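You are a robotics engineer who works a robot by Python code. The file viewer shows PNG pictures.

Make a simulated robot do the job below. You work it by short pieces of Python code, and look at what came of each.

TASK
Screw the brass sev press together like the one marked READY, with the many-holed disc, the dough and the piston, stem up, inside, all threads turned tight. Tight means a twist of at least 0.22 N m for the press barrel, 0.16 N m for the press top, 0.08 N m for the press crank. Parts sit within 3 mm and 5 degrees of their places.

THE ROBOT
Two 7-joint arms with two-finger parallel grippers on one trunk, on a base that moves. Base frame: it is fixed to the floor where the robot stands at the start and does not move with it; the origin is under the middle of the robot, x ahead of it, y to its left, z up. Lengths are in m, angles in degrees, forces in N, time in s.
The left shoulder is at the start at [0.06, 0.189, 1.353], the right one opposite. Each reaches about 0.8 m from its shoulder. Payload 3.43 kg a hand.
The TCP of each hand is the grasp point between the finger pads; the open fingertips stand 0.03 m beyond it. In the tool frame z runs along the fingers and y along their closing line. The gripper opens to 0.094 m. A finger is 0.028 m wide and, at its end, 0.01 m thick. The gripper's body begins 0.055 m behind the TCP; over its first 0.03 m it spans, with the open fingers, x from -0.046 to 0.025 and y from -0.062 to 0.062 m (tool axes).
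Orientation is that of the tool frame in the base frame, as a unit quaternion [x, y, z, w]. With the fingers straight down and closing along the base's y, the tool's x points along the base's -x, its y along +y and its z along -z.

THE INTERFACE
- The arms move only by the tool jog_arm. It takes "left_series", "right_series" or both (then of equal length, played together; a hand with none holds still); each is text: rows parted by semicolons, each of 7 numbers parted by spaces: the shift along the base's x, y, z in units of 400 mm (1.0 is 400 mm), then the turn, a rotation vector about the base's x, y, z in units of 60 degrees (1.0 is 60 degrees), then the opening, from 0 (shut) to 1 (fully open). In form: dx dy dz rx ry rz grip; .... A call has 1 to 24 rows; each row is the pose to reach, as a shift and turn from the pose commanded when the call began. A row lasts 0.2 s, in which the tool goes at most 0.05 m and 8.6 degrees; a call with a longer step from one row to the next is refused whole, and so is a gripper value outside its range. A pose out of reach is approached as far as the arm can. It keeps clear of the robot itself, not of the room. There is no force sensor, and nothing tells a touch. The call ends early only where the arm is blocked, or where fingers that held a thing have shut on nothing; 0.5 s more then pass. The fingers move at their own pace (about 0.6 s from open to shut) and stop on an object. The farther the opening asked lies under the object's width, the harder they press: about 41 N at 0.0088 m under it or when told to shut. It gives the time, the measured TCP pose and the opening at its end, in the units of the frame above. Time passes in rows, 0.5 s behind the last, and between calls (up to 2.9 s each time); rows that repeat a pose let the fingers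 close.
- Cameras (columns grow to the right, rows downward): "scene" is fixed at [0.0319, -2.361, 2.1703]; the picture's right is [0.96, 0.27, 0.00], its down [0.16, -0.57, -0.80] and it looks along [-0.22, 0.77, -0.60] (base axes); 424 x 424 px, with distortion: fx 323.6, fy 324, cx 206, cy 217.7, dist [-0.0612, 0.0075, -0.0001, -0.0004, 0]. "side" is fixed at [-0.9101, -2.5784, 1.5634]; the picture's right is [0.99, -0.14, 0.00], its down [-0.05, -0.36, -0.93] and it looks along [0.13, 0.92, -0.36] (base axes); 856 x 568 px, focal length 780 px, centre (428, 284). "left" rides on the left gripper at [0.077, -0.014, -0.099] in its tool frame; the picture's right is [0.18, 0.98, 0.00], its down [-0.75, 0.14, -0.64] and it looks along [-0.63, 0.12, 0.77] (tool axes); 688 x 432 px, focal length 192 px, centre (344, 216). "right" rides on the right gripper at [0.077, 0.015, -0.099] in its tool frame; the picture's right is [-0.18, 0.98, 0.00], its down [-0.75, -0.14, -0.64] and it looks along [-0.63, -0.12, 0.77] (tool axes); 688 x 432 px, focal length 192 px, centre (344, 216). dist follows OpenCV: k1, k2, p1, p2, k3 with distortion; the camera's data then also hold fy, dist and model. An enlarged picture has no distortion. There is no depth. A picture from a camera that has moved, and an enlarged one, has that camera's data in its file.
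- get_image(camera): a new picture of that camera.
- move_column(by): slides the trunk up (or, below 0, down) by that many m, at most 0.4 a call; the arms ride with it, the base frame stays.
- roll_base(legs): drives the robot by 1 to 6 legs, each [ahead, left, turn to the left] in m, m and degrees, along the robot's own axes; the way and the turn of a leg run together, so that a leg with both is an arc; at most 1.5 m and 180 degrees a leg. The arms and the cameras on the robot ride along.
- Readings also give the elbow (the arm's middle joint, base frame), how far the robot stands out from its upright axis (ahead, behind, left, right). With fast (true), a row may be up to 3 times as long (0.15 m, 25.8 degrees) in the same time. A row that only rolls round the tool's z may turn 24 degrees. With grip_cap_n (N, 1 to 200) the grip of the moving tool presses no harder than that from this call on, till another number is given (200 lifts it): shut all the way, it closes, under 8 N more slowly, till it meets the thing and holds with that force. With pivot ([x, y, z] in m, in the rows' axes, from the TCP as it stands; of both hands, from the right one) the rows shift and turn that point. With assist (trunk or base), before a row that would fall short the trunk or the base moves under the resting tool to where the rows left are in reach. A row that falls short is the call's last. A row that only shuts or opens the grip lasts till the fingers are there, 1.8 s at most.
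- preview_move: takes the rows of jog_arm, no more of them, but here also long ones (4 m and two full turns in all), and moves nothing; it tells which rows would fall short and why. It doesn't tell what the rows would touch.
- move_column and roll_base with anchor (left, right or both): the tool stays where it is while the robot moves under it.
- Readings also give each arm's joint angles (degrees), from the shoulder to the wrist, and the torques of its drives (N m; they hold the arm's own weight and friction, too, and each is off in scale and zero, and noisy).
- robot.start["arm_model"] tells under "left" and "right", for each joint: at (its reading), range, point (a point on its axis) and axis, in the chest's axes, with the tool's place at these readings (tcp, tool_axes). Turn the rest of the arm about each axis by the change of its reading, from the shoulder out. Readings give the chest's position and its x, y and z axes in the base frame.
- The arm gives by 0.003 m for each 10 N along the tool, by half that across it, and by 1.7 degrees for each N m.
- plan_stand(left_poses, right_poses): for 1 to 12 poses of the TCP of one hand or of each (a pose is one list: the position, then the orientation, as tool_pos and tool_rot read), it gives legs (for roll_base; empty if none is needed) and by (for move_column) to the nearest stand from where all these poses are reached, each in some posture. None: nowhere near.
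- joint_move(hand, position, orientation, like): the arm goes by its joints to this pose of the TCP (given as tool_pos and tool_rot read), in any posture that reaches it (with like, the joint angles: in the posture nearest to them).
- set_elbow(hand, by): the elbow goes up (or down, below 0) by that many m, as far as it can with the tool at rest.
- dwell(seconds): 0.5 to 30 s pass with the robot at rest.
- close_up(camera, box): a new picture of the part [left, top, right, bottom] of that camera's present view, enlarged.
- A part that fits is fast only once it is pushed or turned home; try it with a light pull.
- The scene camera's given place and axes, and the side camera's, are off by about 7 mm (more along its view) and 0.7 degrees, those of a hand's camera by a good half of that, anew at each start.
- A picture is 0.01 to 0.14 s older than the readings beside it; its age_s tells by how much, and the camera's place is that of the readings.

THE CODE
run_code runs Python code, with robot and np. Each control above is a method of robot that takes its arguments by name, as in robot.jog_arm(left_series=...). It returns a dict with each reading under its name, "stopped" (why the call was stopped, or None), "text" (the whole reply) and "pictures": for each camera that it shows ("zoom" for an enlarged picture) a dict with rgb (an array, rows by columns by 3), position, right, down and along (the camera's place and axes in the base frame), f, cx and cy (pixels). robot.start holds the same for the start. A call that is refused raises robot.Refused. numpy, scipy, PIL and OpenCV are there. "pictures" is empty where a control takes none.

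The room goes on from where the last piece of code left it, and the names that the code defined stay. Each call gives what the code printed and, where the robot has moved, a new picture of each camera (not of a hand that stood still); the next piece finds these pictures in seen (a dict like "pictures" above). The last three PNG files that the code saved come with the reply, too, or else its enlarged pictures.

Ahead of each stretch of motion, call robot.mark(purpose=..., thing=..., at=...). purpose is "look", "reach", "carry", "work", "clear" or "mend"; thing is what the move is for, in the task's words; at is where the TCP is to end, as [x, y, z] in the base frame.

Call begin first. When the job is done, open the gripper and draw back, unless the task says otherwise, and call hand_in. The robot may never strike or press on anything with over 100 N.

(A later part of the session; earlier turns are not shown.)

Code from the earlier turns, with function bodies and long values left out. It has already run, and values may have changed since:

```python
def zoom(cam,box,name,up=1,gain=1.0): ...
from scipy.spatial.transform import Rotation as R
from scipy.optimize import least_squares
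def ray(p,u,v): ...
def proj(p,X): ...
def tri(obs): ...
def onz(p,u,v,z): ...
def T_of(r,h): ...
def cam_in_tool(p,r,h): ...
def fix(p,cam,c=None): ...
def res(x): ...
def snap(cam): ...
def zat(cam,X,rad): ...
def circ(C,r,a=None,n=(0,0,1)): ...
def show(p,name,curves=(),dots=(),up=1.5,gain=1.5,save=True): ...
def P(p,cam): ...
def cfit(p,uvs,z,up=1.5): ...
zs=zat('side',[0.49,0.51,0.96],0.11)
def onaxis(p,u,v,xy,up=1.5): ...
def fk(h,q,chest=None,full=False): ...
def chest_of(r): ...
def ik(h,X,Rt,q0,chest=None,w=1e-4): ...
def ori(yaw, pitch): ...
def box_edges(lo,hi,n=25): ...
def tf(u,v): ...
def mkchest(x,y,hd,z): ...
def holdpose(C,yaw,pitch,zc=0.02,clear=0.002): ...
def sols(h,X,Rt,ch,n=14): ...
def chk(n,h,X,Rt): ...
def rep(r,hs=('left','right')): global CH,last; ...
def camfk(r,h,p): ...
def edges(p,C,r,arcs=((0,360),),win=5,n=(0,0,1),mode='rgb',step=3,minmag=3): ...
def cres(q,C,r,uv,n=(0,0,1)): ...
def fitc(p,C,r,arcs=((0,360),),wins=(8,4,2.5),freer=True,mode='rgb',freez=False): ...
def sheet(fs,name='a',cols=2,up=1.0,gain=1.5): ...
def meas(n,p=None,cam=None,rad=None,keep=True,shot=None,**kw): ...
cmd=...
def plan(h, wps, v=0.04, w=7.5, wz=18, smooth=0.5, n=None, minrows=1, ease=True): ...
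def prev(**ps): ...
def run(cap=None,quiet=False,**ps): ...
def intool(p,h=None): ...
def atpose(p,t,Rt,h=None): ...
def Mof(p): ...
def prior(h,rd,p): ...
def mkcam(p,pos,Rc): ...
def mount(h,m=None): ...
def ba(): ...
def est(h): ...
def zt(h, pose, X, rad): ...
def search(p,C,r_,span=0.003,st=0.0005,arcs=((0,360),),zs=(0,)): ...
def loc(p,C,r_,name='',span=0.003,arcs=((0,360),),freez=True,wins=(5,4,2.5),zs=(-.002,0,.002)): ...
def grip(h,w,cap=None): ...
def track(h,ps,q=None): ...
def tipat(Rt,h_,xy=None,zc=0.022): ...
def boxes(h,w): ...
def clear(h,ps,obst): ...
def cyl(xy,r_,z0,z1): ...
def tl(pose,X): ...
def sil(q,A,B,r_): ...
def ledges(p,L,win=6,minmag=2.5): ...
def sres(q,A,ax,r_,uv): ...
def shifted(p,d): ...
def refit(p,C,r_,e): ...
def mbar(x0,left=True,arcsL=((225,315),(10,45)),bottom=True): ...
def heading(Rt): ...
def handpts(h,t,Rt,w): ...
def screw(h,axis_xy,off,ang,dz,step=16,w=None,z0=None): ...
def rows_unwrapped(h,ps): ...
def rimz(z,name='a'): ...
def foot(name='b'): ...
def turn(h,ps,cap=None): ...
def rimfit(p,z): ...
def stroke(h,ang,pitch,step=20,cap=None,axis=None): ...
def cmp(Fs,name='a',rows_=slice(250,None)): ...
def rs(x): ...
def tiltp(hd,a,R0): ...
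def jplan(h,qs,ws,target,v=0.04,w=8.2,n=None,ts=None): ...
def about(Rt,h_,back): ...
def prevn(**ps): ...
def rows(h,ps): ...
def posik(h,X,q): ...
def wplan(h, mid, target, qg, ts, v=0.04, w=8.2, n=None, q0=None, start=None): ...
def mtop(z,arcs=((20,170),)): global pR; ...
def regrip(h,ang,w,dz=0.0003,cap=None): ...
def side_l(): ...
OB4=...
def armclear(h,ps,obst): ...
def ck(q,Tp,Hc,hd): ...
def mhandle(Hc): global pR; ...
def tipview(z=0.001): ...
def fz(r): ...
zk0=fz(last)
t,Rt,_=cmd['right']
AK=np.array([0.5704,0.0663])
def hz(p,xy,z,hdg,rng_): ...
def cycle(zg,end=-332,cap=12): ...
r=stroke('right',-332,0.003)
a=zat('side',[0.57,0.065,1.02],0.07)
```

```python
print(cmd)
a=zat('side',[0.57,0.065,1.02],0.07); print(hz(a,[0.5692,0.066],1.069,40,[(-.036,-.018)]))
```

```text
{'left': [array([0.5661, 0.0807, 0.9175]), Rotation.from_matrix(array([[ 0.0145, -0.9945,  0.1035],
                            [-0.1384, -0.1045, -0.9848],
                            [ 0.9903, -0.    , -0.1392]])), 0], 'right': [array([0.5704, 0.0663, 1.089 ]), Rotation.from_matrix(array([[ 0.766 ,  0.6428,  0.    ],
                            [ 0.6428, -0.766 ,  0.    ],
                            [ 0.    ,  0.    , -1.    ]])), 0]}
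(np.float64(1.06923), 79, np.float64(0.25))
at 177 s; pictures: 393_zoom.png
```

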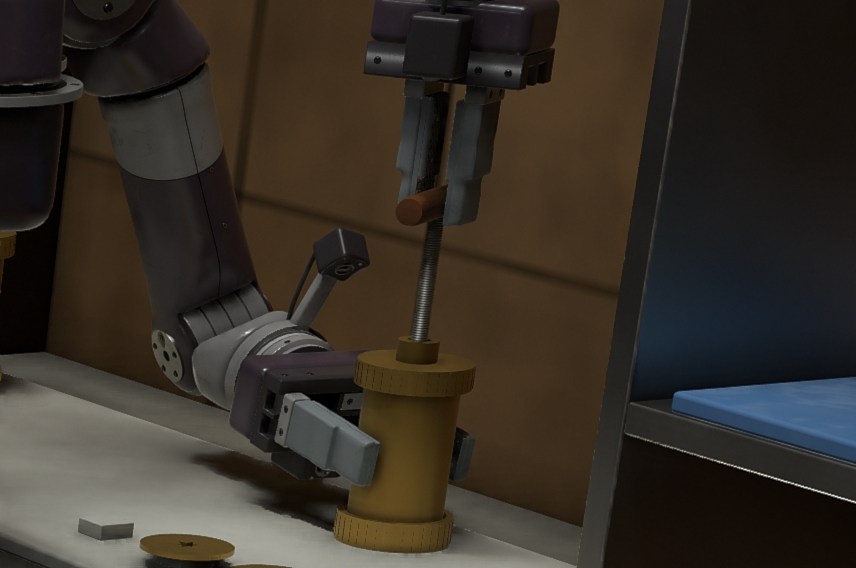

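```python
robot.mark(purpose='work',thing='press crank',at=[0.5704,0.0663,1.0862])
r=cycle(1.089)
r=stroke('right',-332,0.003)
a=zat('side',[0.57,0.065,1.02],0.07); print(hz(a,[0.5692,0.066],1.0662,40,[(-.036,-.018)]))
```

```text
t 184.0 stopped None
  right [0.5705, 0.0666, 1.0891] z [-0.004 -0.002 -1.   ] x [ 0.979  0.205 -0.004] w 0.0174 
    q [-26.0, 30.5, 29.0, 77.9, -0.1, 42.7, -165.9] tau [-0.2, -16.04, -8.98, -4.42, 0.37, -0.26, 0.04]
  cmd [0.5704 0.0663 1.089 ] 12.0 heading 11.82 other [0.5685, 0.0808, 0.9188] [-1.1, -13.63, -5.92, -0.68, 0.14, -1.42, 0.18]
t 188.0 stopped None
  right [0.5705, 0.0658, 1.087] z [-0.003  0.003 -1.   ] x [ 0.766  0.643 -0.001] w 0.0174 
    q [-25.8, 30.9, 28.8, 78.2, 0.4, 42.2, 165.4] tau [2.56, -15.2, -8.11, -3.8, -0.08, -0.21, 0.05]
  cmd [0.5704 0.0663 1.0862] 40.0 heading 39.99 other [0.5685, 0.0807, 0.9188] [0.38, -13.29, -6.65, -1.12, 0.19, -1.23, -0.01]
(np.float64(1.06586), 76, np.float64(0.24))
at 188 s; pictures: scene, right, side, 396_zoom.png
```

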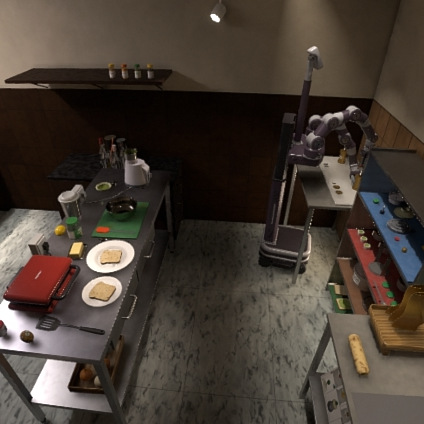

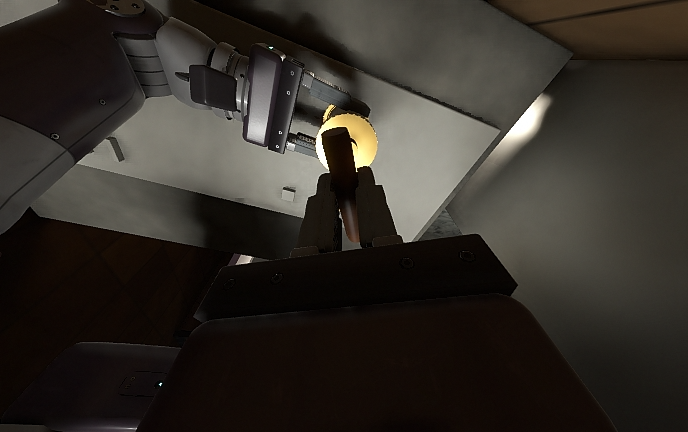

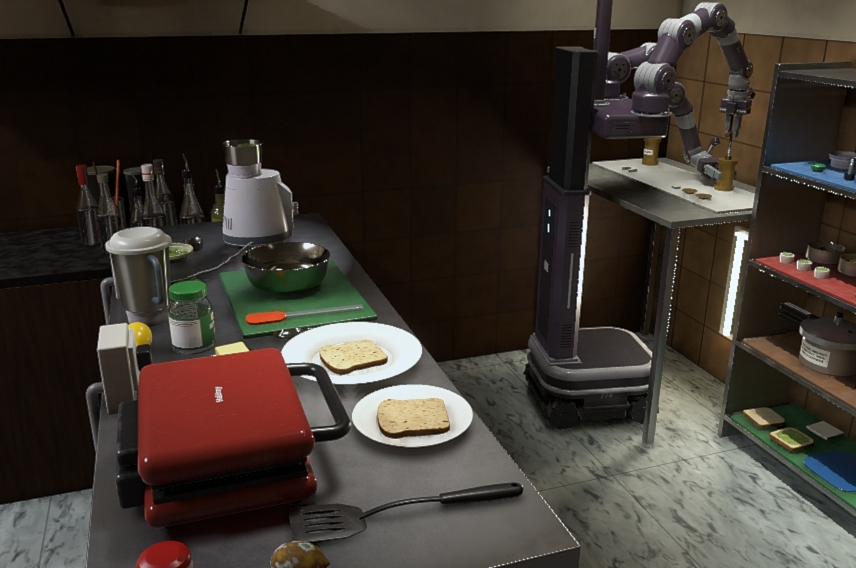

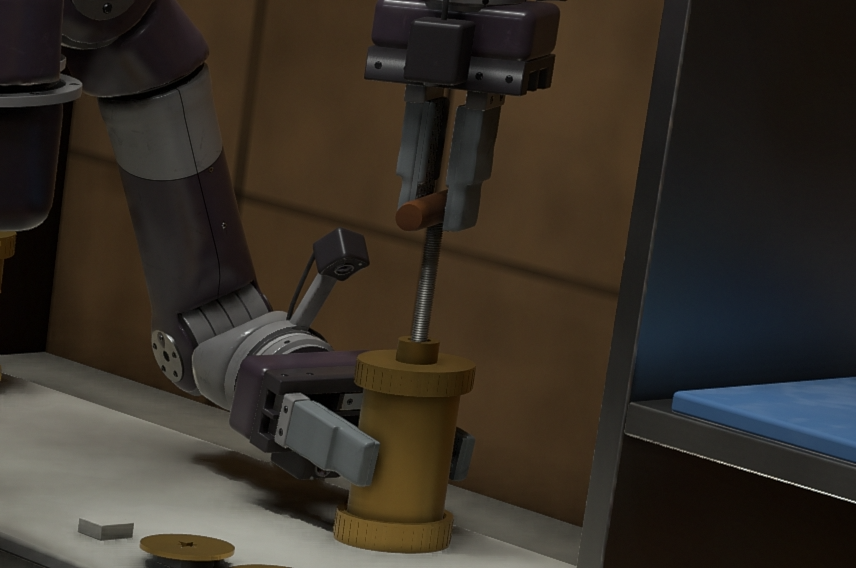

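```python
robot.mark(purpose='work',thing='press crank',at=[0.5704,0.0663,1.0835])
r=cycle(1.086,cap=9)
ps=screw('right',np.array(AK),[0,0],-200,-0.003*200/360,step=20)
r=robot.jog_arm(right_series=rows_unwrapped('right',ps),left_series='; '.join(['0 0 0 0 0 0 0']*len(ps)),grip_cap_n=9)
rep(r)
if r['stopped']: print(r['text'])
else: cmd['right']=list(ps[-1])
hd=heading(R.from_quat(r['right_tool_rot']));print(heading(cmd['right'][1]),hd)
a=zat('side',[0.57,0.065,1.02],0.07); print(hz(a,[0.5692,0.066],1.064,hd,[(-.04,-.02),(.02,.04)]))
```

```text
t 195.9 stopped None
  right [0.5706, 0.0673, 1.0861] z [ 0.  0. -1.] x [0.979 0.205 0.   ] w 0.0174 
    q [-26.0, 31.2, 28.4, 78.3, -0.1, 42.1, -165.7] tau [-0.52, -16.0, -9.29, -5.1, 0.3, -0.52, 0.07]
  cmd [0.5704 0.0663 1.086 ] 12.0 heading 11.82 other [0.5685, 0.081, 0.9189] [-0.46, -13.97, -6.51, -1.4, 0.44, -1.28, -0.04]
t 198.6 stopped None
  left [0.5691, 0.0808, 0.919] z [ 0.108 -0.985 -0.135] x [ 0.022 -0.134  0.991] w 0.0559 
    q [5.0, 76.2, 58.3, 23.4, -91.9, -82.4, -157.4] tau [-1.16, -13.46, -5.98, -0.88, 0.03, -1.41, -0.04]
  right [0.5707, 0.067, 1.0844] z [-0.    -0.004 -1.   ] x [-0.99   0.142 -0.   ] w 0.0174 
    q [-26.1, 31.3, 28.4, 78.5, -0.4, 41.8, 34.6] tau [1.39, -16.76, -9.51, -4.96, 0.21, -0.55, 0.03]
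172.0 171.85330352225577
(np.float64(1.06452), 122, np.float64(0.27))
at 199 s; pictures: scene, right, side, 400_zoom.png
```

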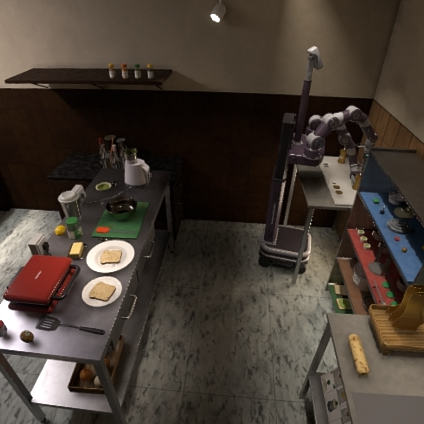

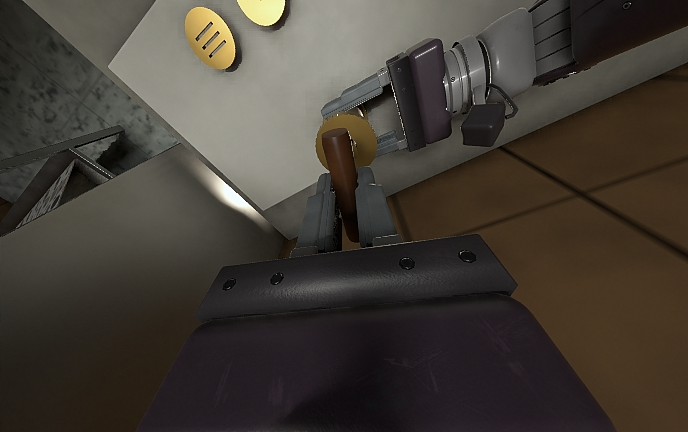

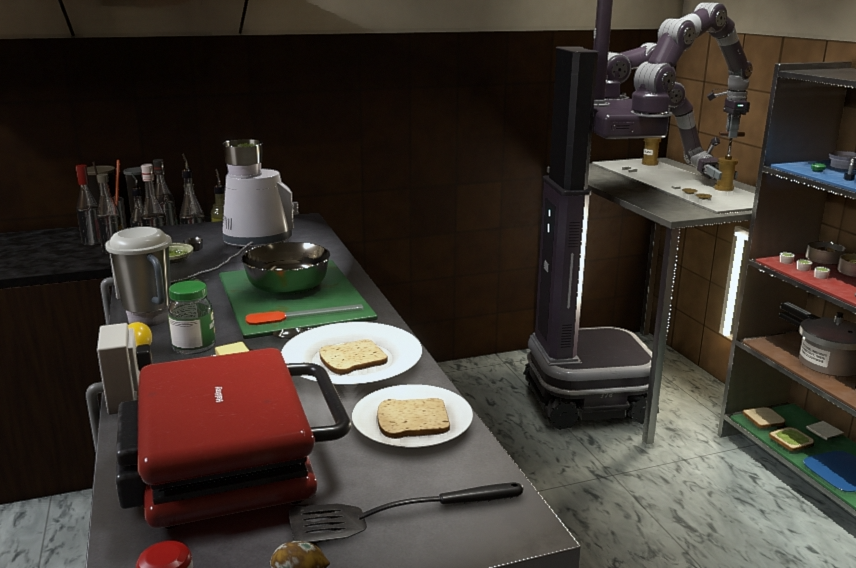

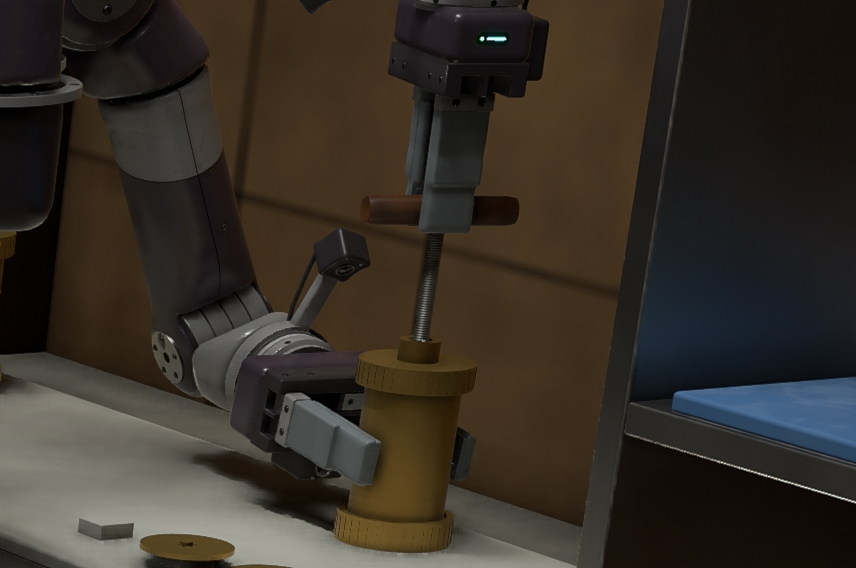

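```python
def tight(r): return r['stopped'] or r['right_joint torques'][6]>0.17 or r['right_opening' if 'right_opening' in r else wk]>0.0185
print([k for k in r.keys()])
wk=[k for k in r if k.startswith('right') and ('open' in k or 'grip' in k or 'width' in k)][0];print(wk,r[wk])
for ang in (-60,-36,-36):
    r=stroke('right',ang,0.003,step=15)
    if tight(r):print('TIGHT?');break
hd=heading(R.from_quat(r['right_tool_rot']))
a=zat('side',[0.57,0.065,1.02],0.07); print(hz(a,[0.5692,0.066],1.063,hd,[(-.036,-.018)]))
```

```text
['stopped', 'text', 'time', 'left_tool_pos', 'left_tool_rot', 'left_width', 'left_joint angles', 'left_joint torques', 'left_elbow', 'right_tool_pos', 'right_tool_rot', 'right_width', 'right_joint angles', 'right_joint torques', 'right_elbow', "left joints allow a turn about the tool's z of", "right joints allow a turn about the tool's z of", 'trunk travel left (down, up)', 'robot x, y, heading', 'stands out', 'chest position', 'chest axes', 'pictures']
right_width 0.0174
t 200.1 stopped None
  right [0.5698, 0.0663, 1.0832] z [ 0.  0. -1.] x [-0.371  0.929  0.   ] w 0.0174 
    q [-26.0, 31.3, 28.4, 78.7, -0.1, 41.6, 94.2] tau [1.04, -16.08, -9.27, -4.76, 0.14, -0.32, 0.07]
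  cmd [0.5704 0.0663 1.0838] 112.0 heading 111.76 other [0.5688, 0.0807, 0.9189] [-0.47, -12.53, -5.8, -0.62, -0.17, -1.65, 0.11]
t 201.3 stopped None
  right [0.5702, 0.0663, 1.0829] z [-0.004 -0.001 -1.   ] x [ 0.243  0.97  -0.002] w 0.0174 
    q [-26.0, 31.5, 28.3, 78.5, 0.0, 41.8, 130.1] tau [1.46, -16.96, -9.0, -4.48, -0.07, -0.49, 0.1]
  cmd [0.5704 0.0663 1.0835] 76.0 heading 75.94 other [0.5687, 0.0807, 0.9188] [-0.84, -12.44, -5.82, -0.9, -0.12, -1.58, 0.14]
t 202.4 stopped None
  right [0.5718, 0.0647, 1.0828] z [-0.003 -0.003 -1.   ] x [ 0.765  0.645 -0.004] w 0.0174 
    q [-26.1, 31.7, 28.2, 78.3, -0.1, 42.0, 166.1] tau [0.5, -16.48, -8.91, -4.4, 0.26, -0.35, 0.07]
  cmd [0.5704 0.0663 1.0832] 40.0 heading 40.13 other [0.5687, 0.0809, 0.9188] [-0.63, -12.39, -5.82, -0.93, -0.07, -1.64, 0.15]
(np.float64(1.06315), 76, np.float64(0.04))
at 202 s; pictures: scene, right, side, 405_zoom.png
```

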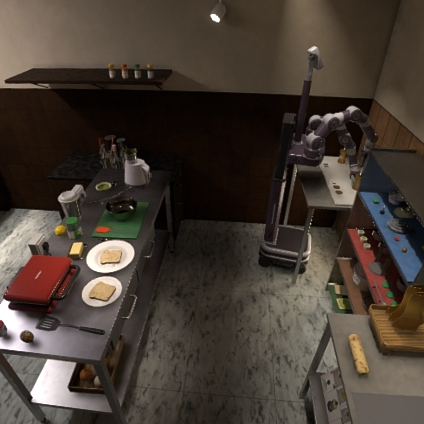

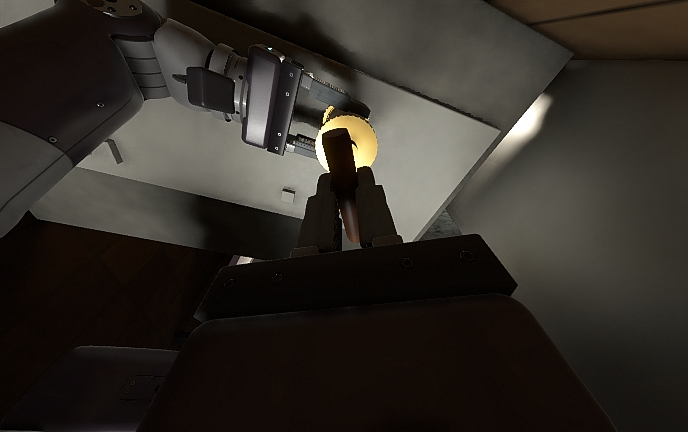

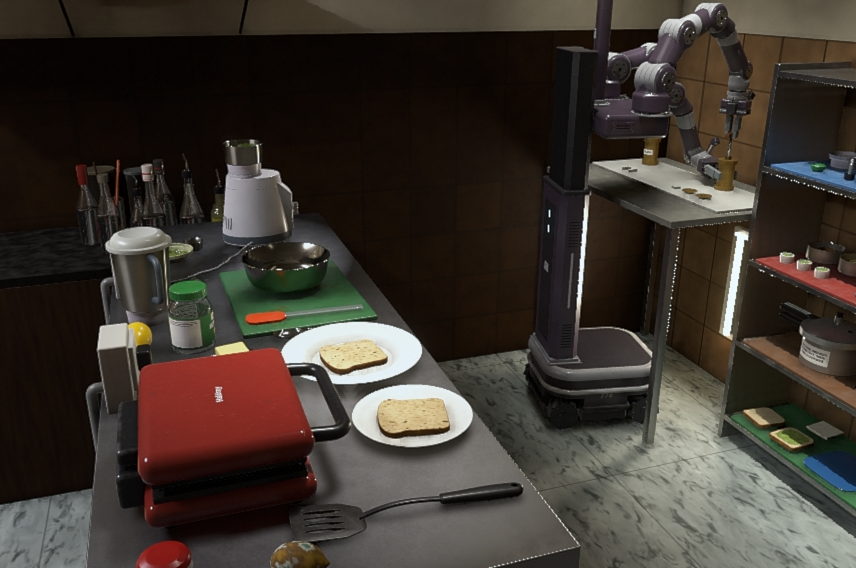

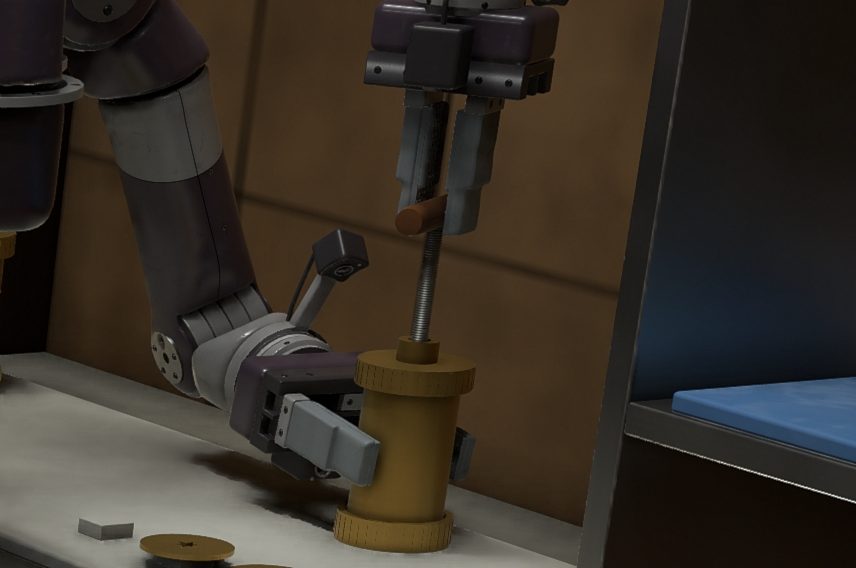

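```python
robot.mark(purpose='work',thing='press crank',at=[0.5704,0.0663,1.0825])
r=cycle(1.083,cap=9)
if not tight(r):
    for i in range(6):
        r=stroke('right',-24,0.003,step=12)
        if tight(r):print('TIGHT?');break
hd=heading(R.from_quat(r['right_tool_rot']))
a=zat('side',[0.57,0.065,1.02],0.07)
try: print(hz(a,[0.5692,0.066],1.063,hd,[(-.036,-.018)]))
except Exception as e: print(e)
```

```text
t 209.9 stopped None
  right [0.571, 0.066, 1.0843] z [-0.002 -0.004 -1.   ] x [ 0.978  0.209 -0.002] w 0.0178 
    q [-26.1, 31.6, 28.0, 78.6, -0.3, 41.8, -165.9] tau [-0.06, -15.93, -8.85, -4.43, 0.39, -0.19, 0.07]
  cmd [0.5704 0.0663 1.083 ] 12.0 heading 12.06 other [0.5685, 0.0797, 0.9183] [-0.39, -12.9, -6.44, -0.99, 0.35, -1.5, 0.22]
t 210.9 stopped None
  right [0.5714, 0.0683, 1.0841] z [-0.004  0.    -1.   ] x [ 0.98  -0.197 -0.004] w 0.0188 
    q [-26.0, 32.0, 27.8, 78.3, 0.1, 42.1, -142.6] tau [0.36, -15.01, -8.51, -4.32, 0.75, -0.45, 0.35]
  cmd [0.5704 0.0663 1.0828] -12.0 heading -11.36 other [0.5669, 0.0816, 0.9187] [-1.11, -14.33, -7.67, -1.56, 0.87, -1.04, 0.12]
TIGHT?
(np.float64(1.06327), 69, np.float64(0.04))
at 211 s; pictures: scene, right, side, 409_zoom.png
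```

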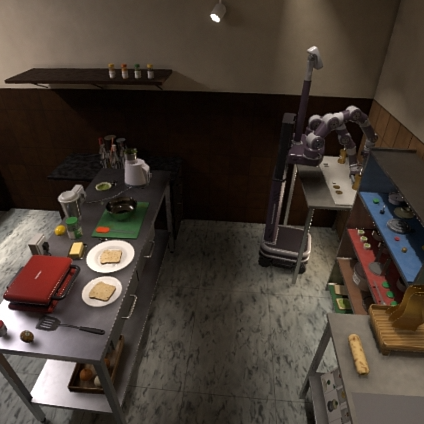

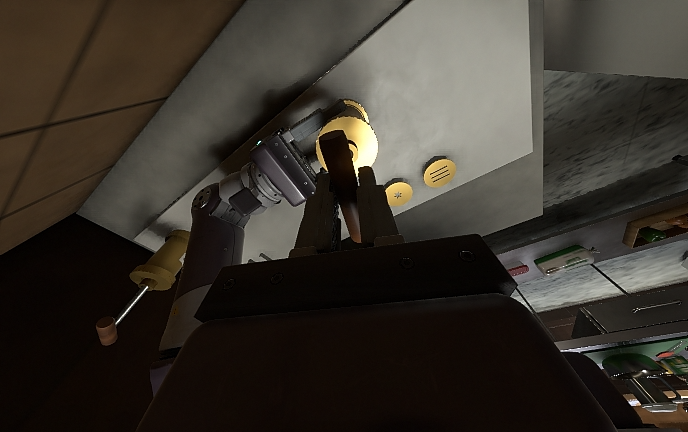

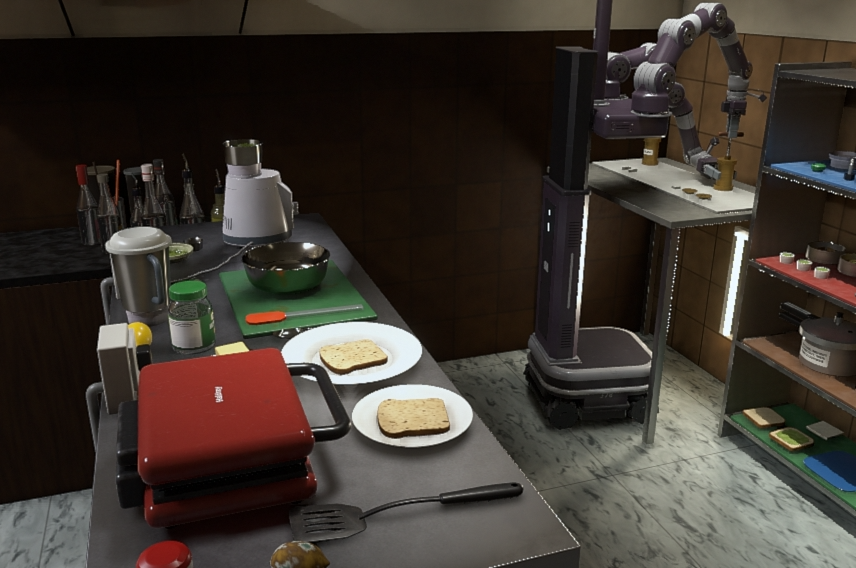

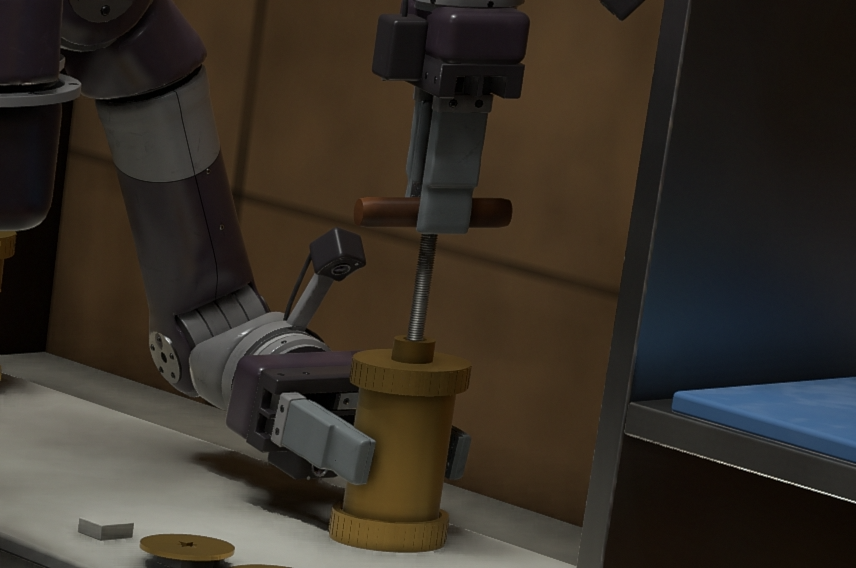

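```python
T=[]
for i in range(8):
    q=robot.get_image(camera='right')
    if 'right_joint torques' in q: T.append(q['right_joint torques'][6])
print(T, list(q.keys()))
print(q['text'][:1500])
```

```text
[] ['stopped', 'text', 'taken', 'pictures']
taken
at 211 s; pictures: none, as the robot has not moved
```

```python
r=stroke('right',-5,0.0,step=5)
a=zat('side',[0.57,0.065,1.02],0.07)
```

```text
t 211.5 stopped None
  right [0.5715, 0.0681, 1.084] z [-0.    -0.002 -1.   ] x [ 0.96  -0.279  0.   ] w 0.0194 
    q [-26.1, 31.9, 27.9, 78.4, -0.2, 41.9, -137.4] tau [-0.45, -15.57, -8.14, -3.79, 0.78, -0.33, 0.38]
  cmd [0.5704 0.0663 1.0828] -17.0 heading -16.21 other [0.5673, 0.0817, 0.9188] [-1.97, -14.08, -6.8, -1.58, 0.86, -0.97, 0.09]
at 212 s; pictures: scene, right, side, 420_zoom.png
```

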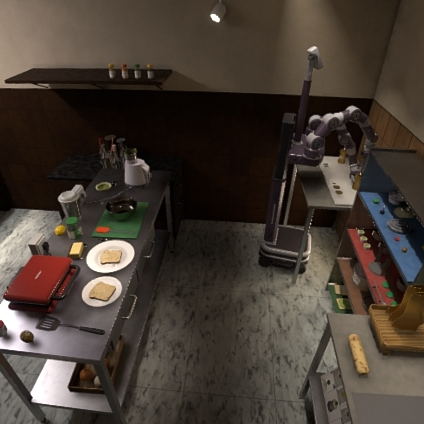

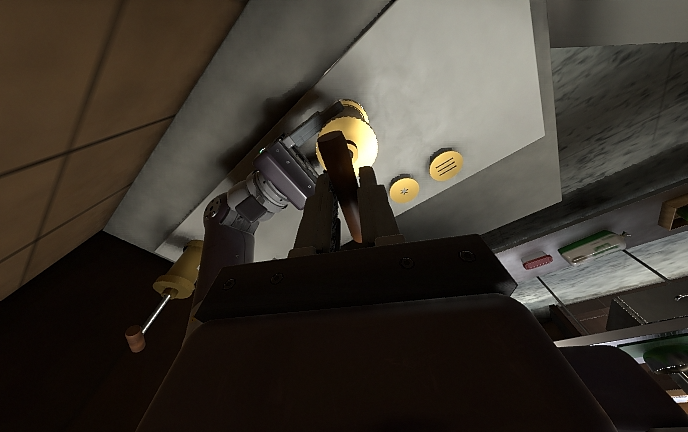

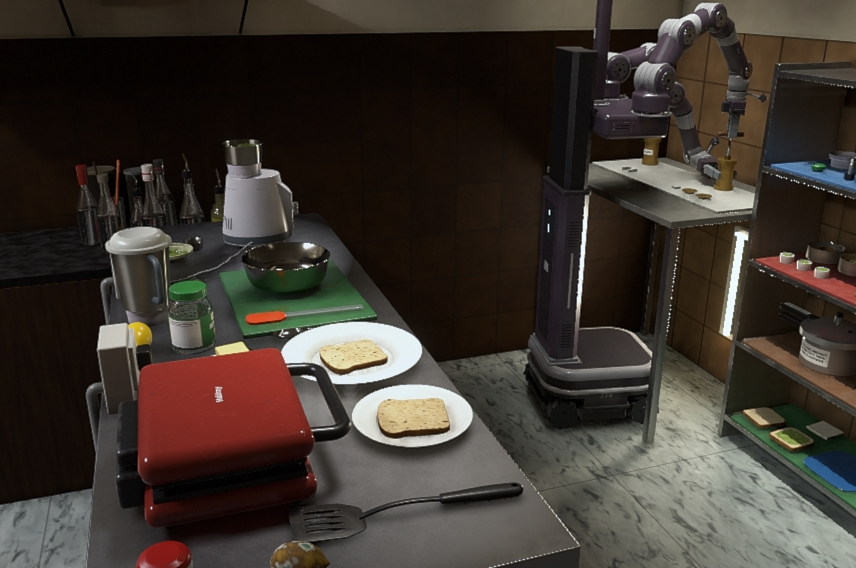

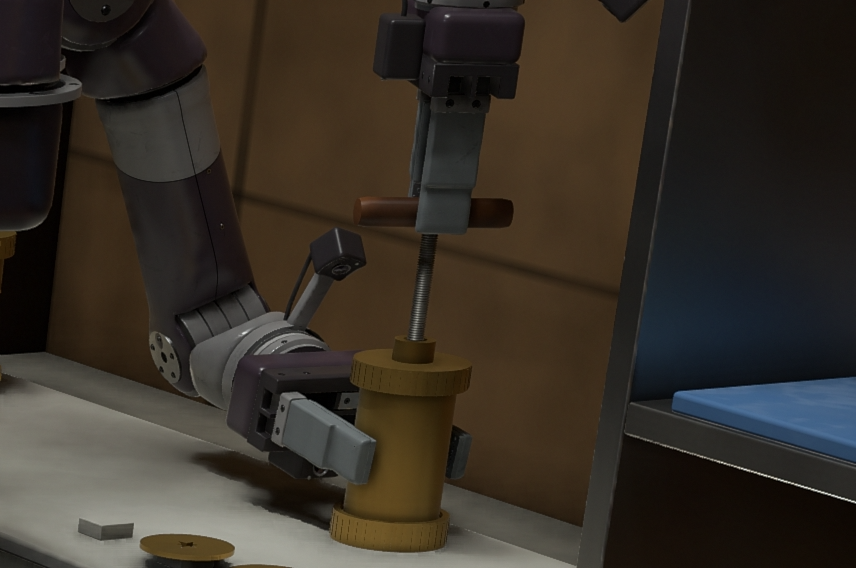

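```python
print(OB4)
tr,Rr,_=cmd['right'];tl,Rl,_=cmd['left']
pr=[[tr,Rr,0.05]]*3
sv=cmd['right'];cmd['right']=pr[-1]
pr=pr+plan('right',[(np.r_[tr[:2],1.118],Rr,0.05),(np.array([0.48,0.0,1.14]),Rr,0.07)]);cmd['right']=sv
pl=[[tl,Rl,0]]*4+[[tl,Rl,0.088]]*2
sv=cmd['left'];cmd['left']=pl[-1]
endl=tl-Rl.apply([0,0,0.085])+[0,0,0.012]
pl=pl+plan('left',[(endl,Rl,0.088)]);cmd['left']=sv
print(len(pr),len(pl),endl,r['left_elbow'])
for p in pr:print(p[0],p[2])
for p in pl:print(p[0],p[2])
print(clear('left',pl,OB4))
```

```text
{'press': (array([[0.5983, 0.0655, 0.8605],
       [0.5983, 0.067 , 0.8605],
       [0.5981, 0.0684, 0.8605],
       ...,
       [0.5774, 0.0644, 0.9865],
       [0.5775, 0.0647, 0.9865],
       [0.5775, 0.0651, 0.9865]], shape=(4560, 3)), 0), 'handle': (array([[0.4505, 0.561 , 1.063 ],
       [0.4517, 0.559 , 1.063 ],
       [0.4529, 0.5571, 1.063 ],
       [0.4542, 0.5551, 1.063 ],
       [0.4554, 0.5531, 1.063 ],
       [0.4566, 0.5511, 1.063 ],
       [0.4578, 0.5492, 1.063 ],
       [0.459 , 0.5472, 1.063 ],
       [0.4602, 0.5452, 1.063 ],
       [0.4615, 0.5432, 1.063 ],
       [0.4627, 0.5413, 1.063 ],
       [0.4639, 0.5393, 1.063 ],
       [0.4651, 0.5373, 1.063 ],
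       [0.4663, 0.5353, 1.063 ],
       [0.4676, 0.5334, 1.063 ],
       [0.4688, 0.5314, 1.063 ],
       [0.47  , 0.5294, 1.063 ],
       [0.4712, 0.5274, 1.063 ],
       [0.4724, 0.5255, 1.063 ],
       [0.4736, 0.5235, 1.063 ],
       [0.4749, 0.5215, 1.063 ],
       [0.4761, 0.5195, 1.063 ],
       [0.4773, 0.5176, 1.063 ],
       [0.4785, 0.5156, 1.063 ],
       [0.4797, 0.5136, 1.063 ],
       [0.4809, 0.5116, 1.063 ],
       [0.4822, 0.5097, 1.063 ],
       [0.4834, 0.5077, 1.063 ],
       [0.4846, 0.5057, 1.063 ],
       [0.4858, 0.5037, 1.063 ],
       [0.487 , 0.5018, 1.063 ],
       [0.4883, 0.4998, 1.063 ],
       [0.4895, 0.4978, 1.063 ],
       [0.4907, 0.4958, 1.063 ],
       [0.4919, 0.4939, 1.063 ],
       [0.4931, 0.4919, 1.063 ],
       [0.4943, 0.4899, 1.063 ],
       [0.4956, 0.4879, 1.063 ],
       [0.4968, 0.486 , 1.063 ],
       [0.498 , 0.484 , 1.063 ]]), 0.009), 'ready': (array([[0.5082, 0.522 , 0.8605],
       [0.5082, 0.5238, 0.8605],
       [0.508 , 0.5256, 0.8605],
       ...,
       [0.4808, 0.5209, 1.06  ],
       [0.4809, 0.5212, 1.06  ],
       [0.4809, 0.5216, 1.06  ]], shape=(5280, 3)), 0), 'wall': (array([[0.0881, 0.59  , 0.86  ],
       [0.0881, 0.59  , 0.87  ],
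       [0.0881, 0.59  , 0.88  ],
       ...,
       [0.618 , 0.694 , 1.33  ],
       [0.618 , 0.694 , 1.34  ],
       [0.618 , 0.694 , 1.35  ]], shape=(2750, 3)), 0), 'crank': (array([[0.345 , 0.3772, 0.8957],
       [0.3441, 0.3818, 0.8943],
       [0.3433, 0.3863, 0.8929],
       [0.3424, 0.3908, 0.8915],
       [0.3416, 0.3953, 0.8901],
       [0.3407, 0.3999, 0.8886],
       [0.3399, 0.4044, 0.8872],
       [0.339 , 0.4089, 0.8858],
       [0.3382, 0.4134, 0.8844],
       [0.3373, 0.418 , 0.883 ],
       [0.3365, 0.4225, 0.8816],
       [0.3356, 0.427 , 0.8802],
       [0.3348, 0.4316, 0.8788],
       [0.3339, 0.4361, 0.8774],
       [0.3331, 0.4406, 0.876 ],
       [0.3322, 0.4451, 0.8746],
       [0.3314, 0.4497, 0.8732],
       [0.3305, 0.4542, 0.8718],
       [0.3297, 0.4587, 0.8704],
       [0.3288, 0.4633, 0.869 ]]), 0.005), 'rhand': (array([[0.5556, 0.0374, 1.1099],
       [0.5556, 0.0374, 1.113 ],
       [0.5556, 0.0373, 1.1161],
       ...,
       [0.6447, 0.0459, 1.2646],
       [0.6466, 0.0457, 1.2669],
       [0.6485, 0.0455, 1.2692]], shape=(1200, 3)), 0)}
9 10 [0.5573 0.1644 0.9413] [0.4123, 0.2706, 1.1854]
[0.5704 0.0663 1.0828] 0.05
[0.5704 0.0663 1.0828] 0.05
[0.5704 0.0663 1.0828] 0.05
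[0.569  0.0653 1.0974] 0.05
[0.5576 0.0569 1.118 ] 0.05227721135277741
[0.5346 0.0401 1.1266] 0.05790349346300681
[0.5092 0.0214 1.1329] 0.0635297755732362
[0.4889 0.0065 1.1378] 0.06803080126141972
[0.48 0.   1.14] 0.07
[0.5661 0.0807 0.9175] 0
[0.5661 0.0807 0.9175] 0
[0.5661 0.0807 0.9175] 0
[0.5661 0.0807 0.9175] 0
[0.5661 0.0807 0.9175] 0.088
[0.5661 0.0807 0.9175] 0.088
[0.5645 0.0965 0.922 ] 0.088
[0.5611 0.1281 0.931 ] 0.088
[0.5585 0.1533 0.9382] 0.088
[0.5573 0.1644 0.9413] 0.088
{'press': (0.0, 'F+', 0), 'handle': (0.0839, 'w2', 9), 'ready': (0.0761, 'w2', 9), 'wall': (0.2512, 'w2', 9), 'crank': (0.1421, 'w2', 7), 'rhand': (0.0951, 'cam', 5)}
at 212 s; pictures: none, as the robot has not moved
```

```python
robot.mark(purpose='clear',thing='sev press',at=[0.48,0.0,1.14])
pr2=pr[2:]
pl2=[[tl,Rl,0]]+pl[4:]
print(len(pr2),len(pl2))
r=run(right=pr2,left=pl2)
a=zat('side',[0.57,0.065,0.97],0.08); print(hz(a,[0.5685,0.066],1.063,-14,[(-.04,-.012),(.012,.04)]))
b=zat('scene',[0.55,0.2,0.95],0.25)
```

```text
7 7
t 213.8 stopped None
  right [0.4799, 0.0008, 1.1395] z [ 0.  0. -1.] x [ 0.957 -0.289  0.   ] w 0.0687 
    q [-22.6, 6.0, 33.7, 103.8, 0.0, 36.5, -140.5] tau [0.47, -10.33, -7.57, -3.77, 0.12, 0.07, 0.08]
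  left [0.5608, 0.164, 0.9423] z [ 0.101 -0.985 -0.142] x [ 0.011 -0.141  0.99 ] w 0.0878 
    q [17.6, 70.3, 60.5, 26.0, -103.8, -87.1, -157.5] tau [-0.22, -13.76, -6.43, -0.78, 0.29, -1.15, 0.05]
(np.float64(1.0634), 160, np.float64(0.33))
at 214 s; pictures: scene, right, left, side, 423_zoom.png, 424_zoom.png
```

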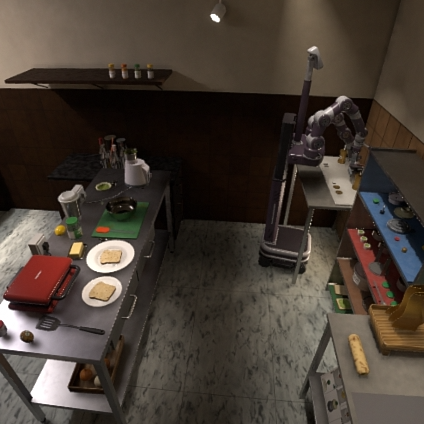

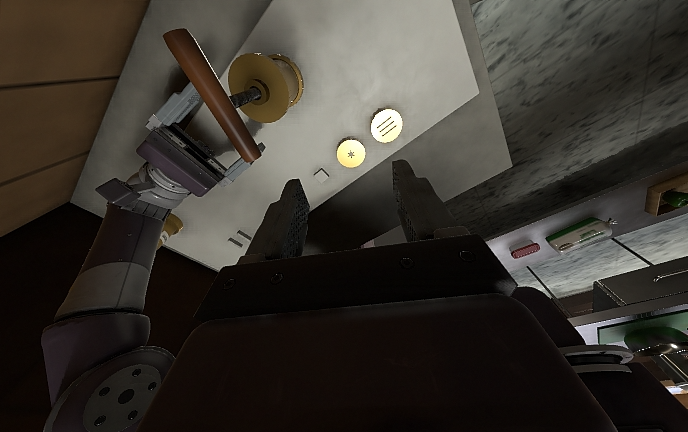

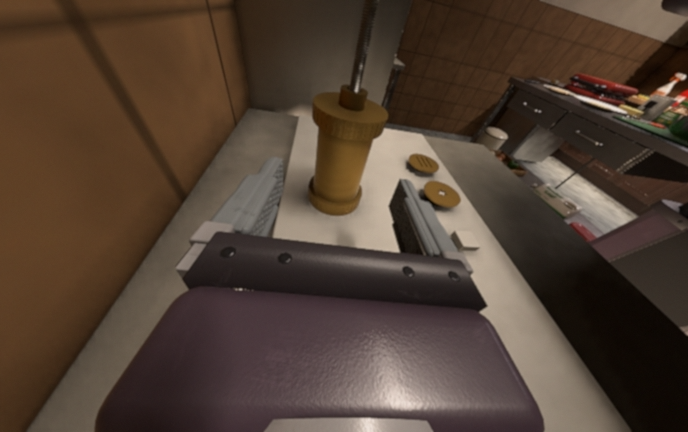

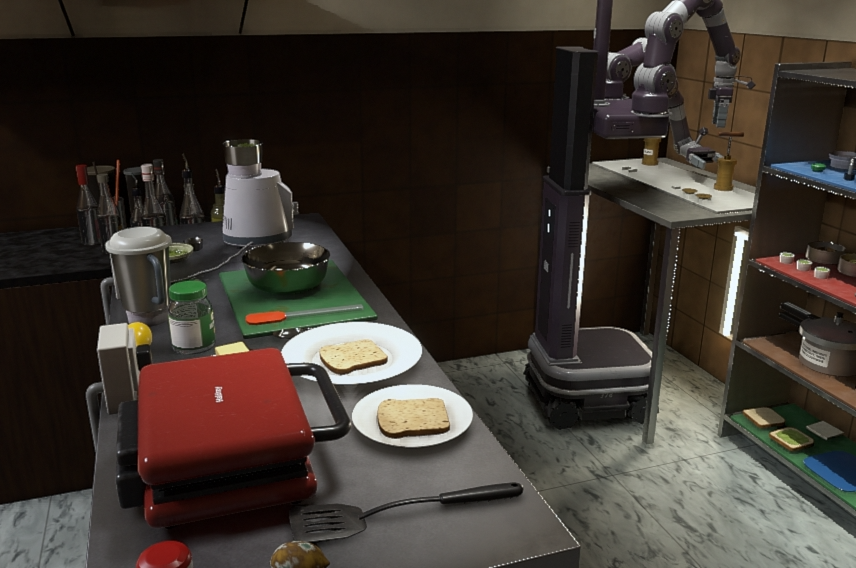

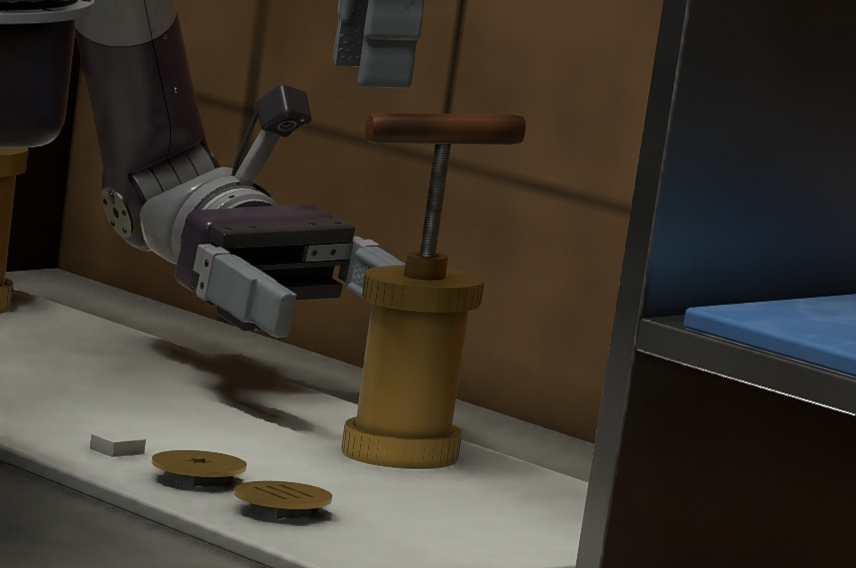

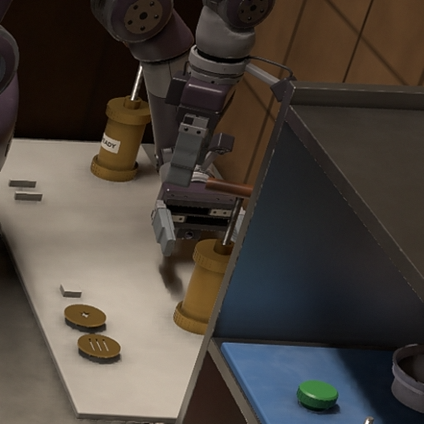

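```python
hdl=np.array([[0.5685+s*np.cos(np.radians(-14)),0.066+s*np.sin(np.radians(-14)),1.063] for s in np.linspace(-.045,.045,30)])
ob={'press':OB4['press'],'own handle':(hdl,0.009),'ready':OB4['ready']}
for h in ('left','right'):
    print(h,clear(h,[[np.array(r[h+'_tool_pos']),R.from_quat(r[h+'_tool_rot']),r[h+'_width']]],ob))
q=robot.close_up(camera='left',box=[230,70,470,220])
b=zat('scene',[0.474,0.522,0.96],0.13)
```

```text
left {'press': (0.046, 'f+', 0), 'own handle': (0.1135, 'f+', 0), 'ready': (0.0768, 'w2', 0)}
right {'press': (0.1357, 'f-', 0), 'own handle': (0.0537, 'f-', 0), 'ready': (0.4606, 'f-', 0)}
at 214 s; pictures: 426_zoom.png, 427_zoom.png
```

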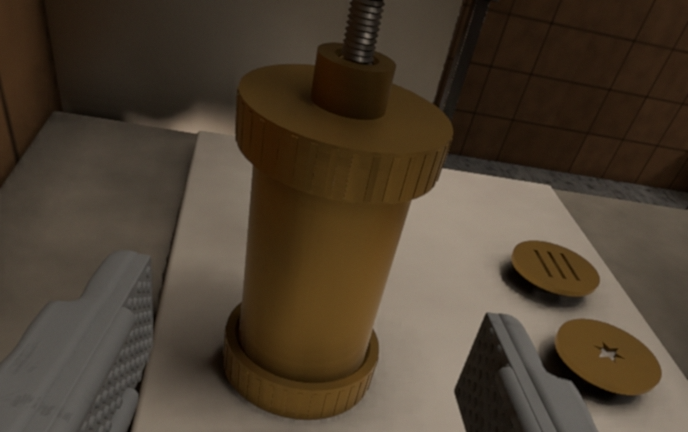

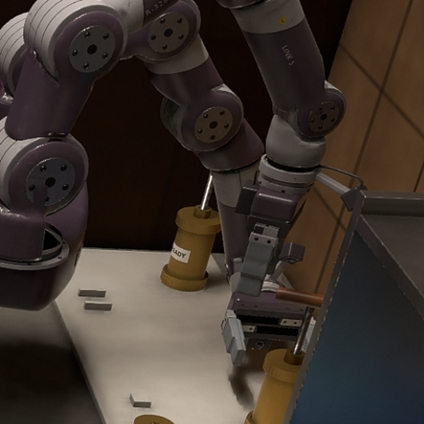

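Request:
hand_in()

```text
Handed in.
```

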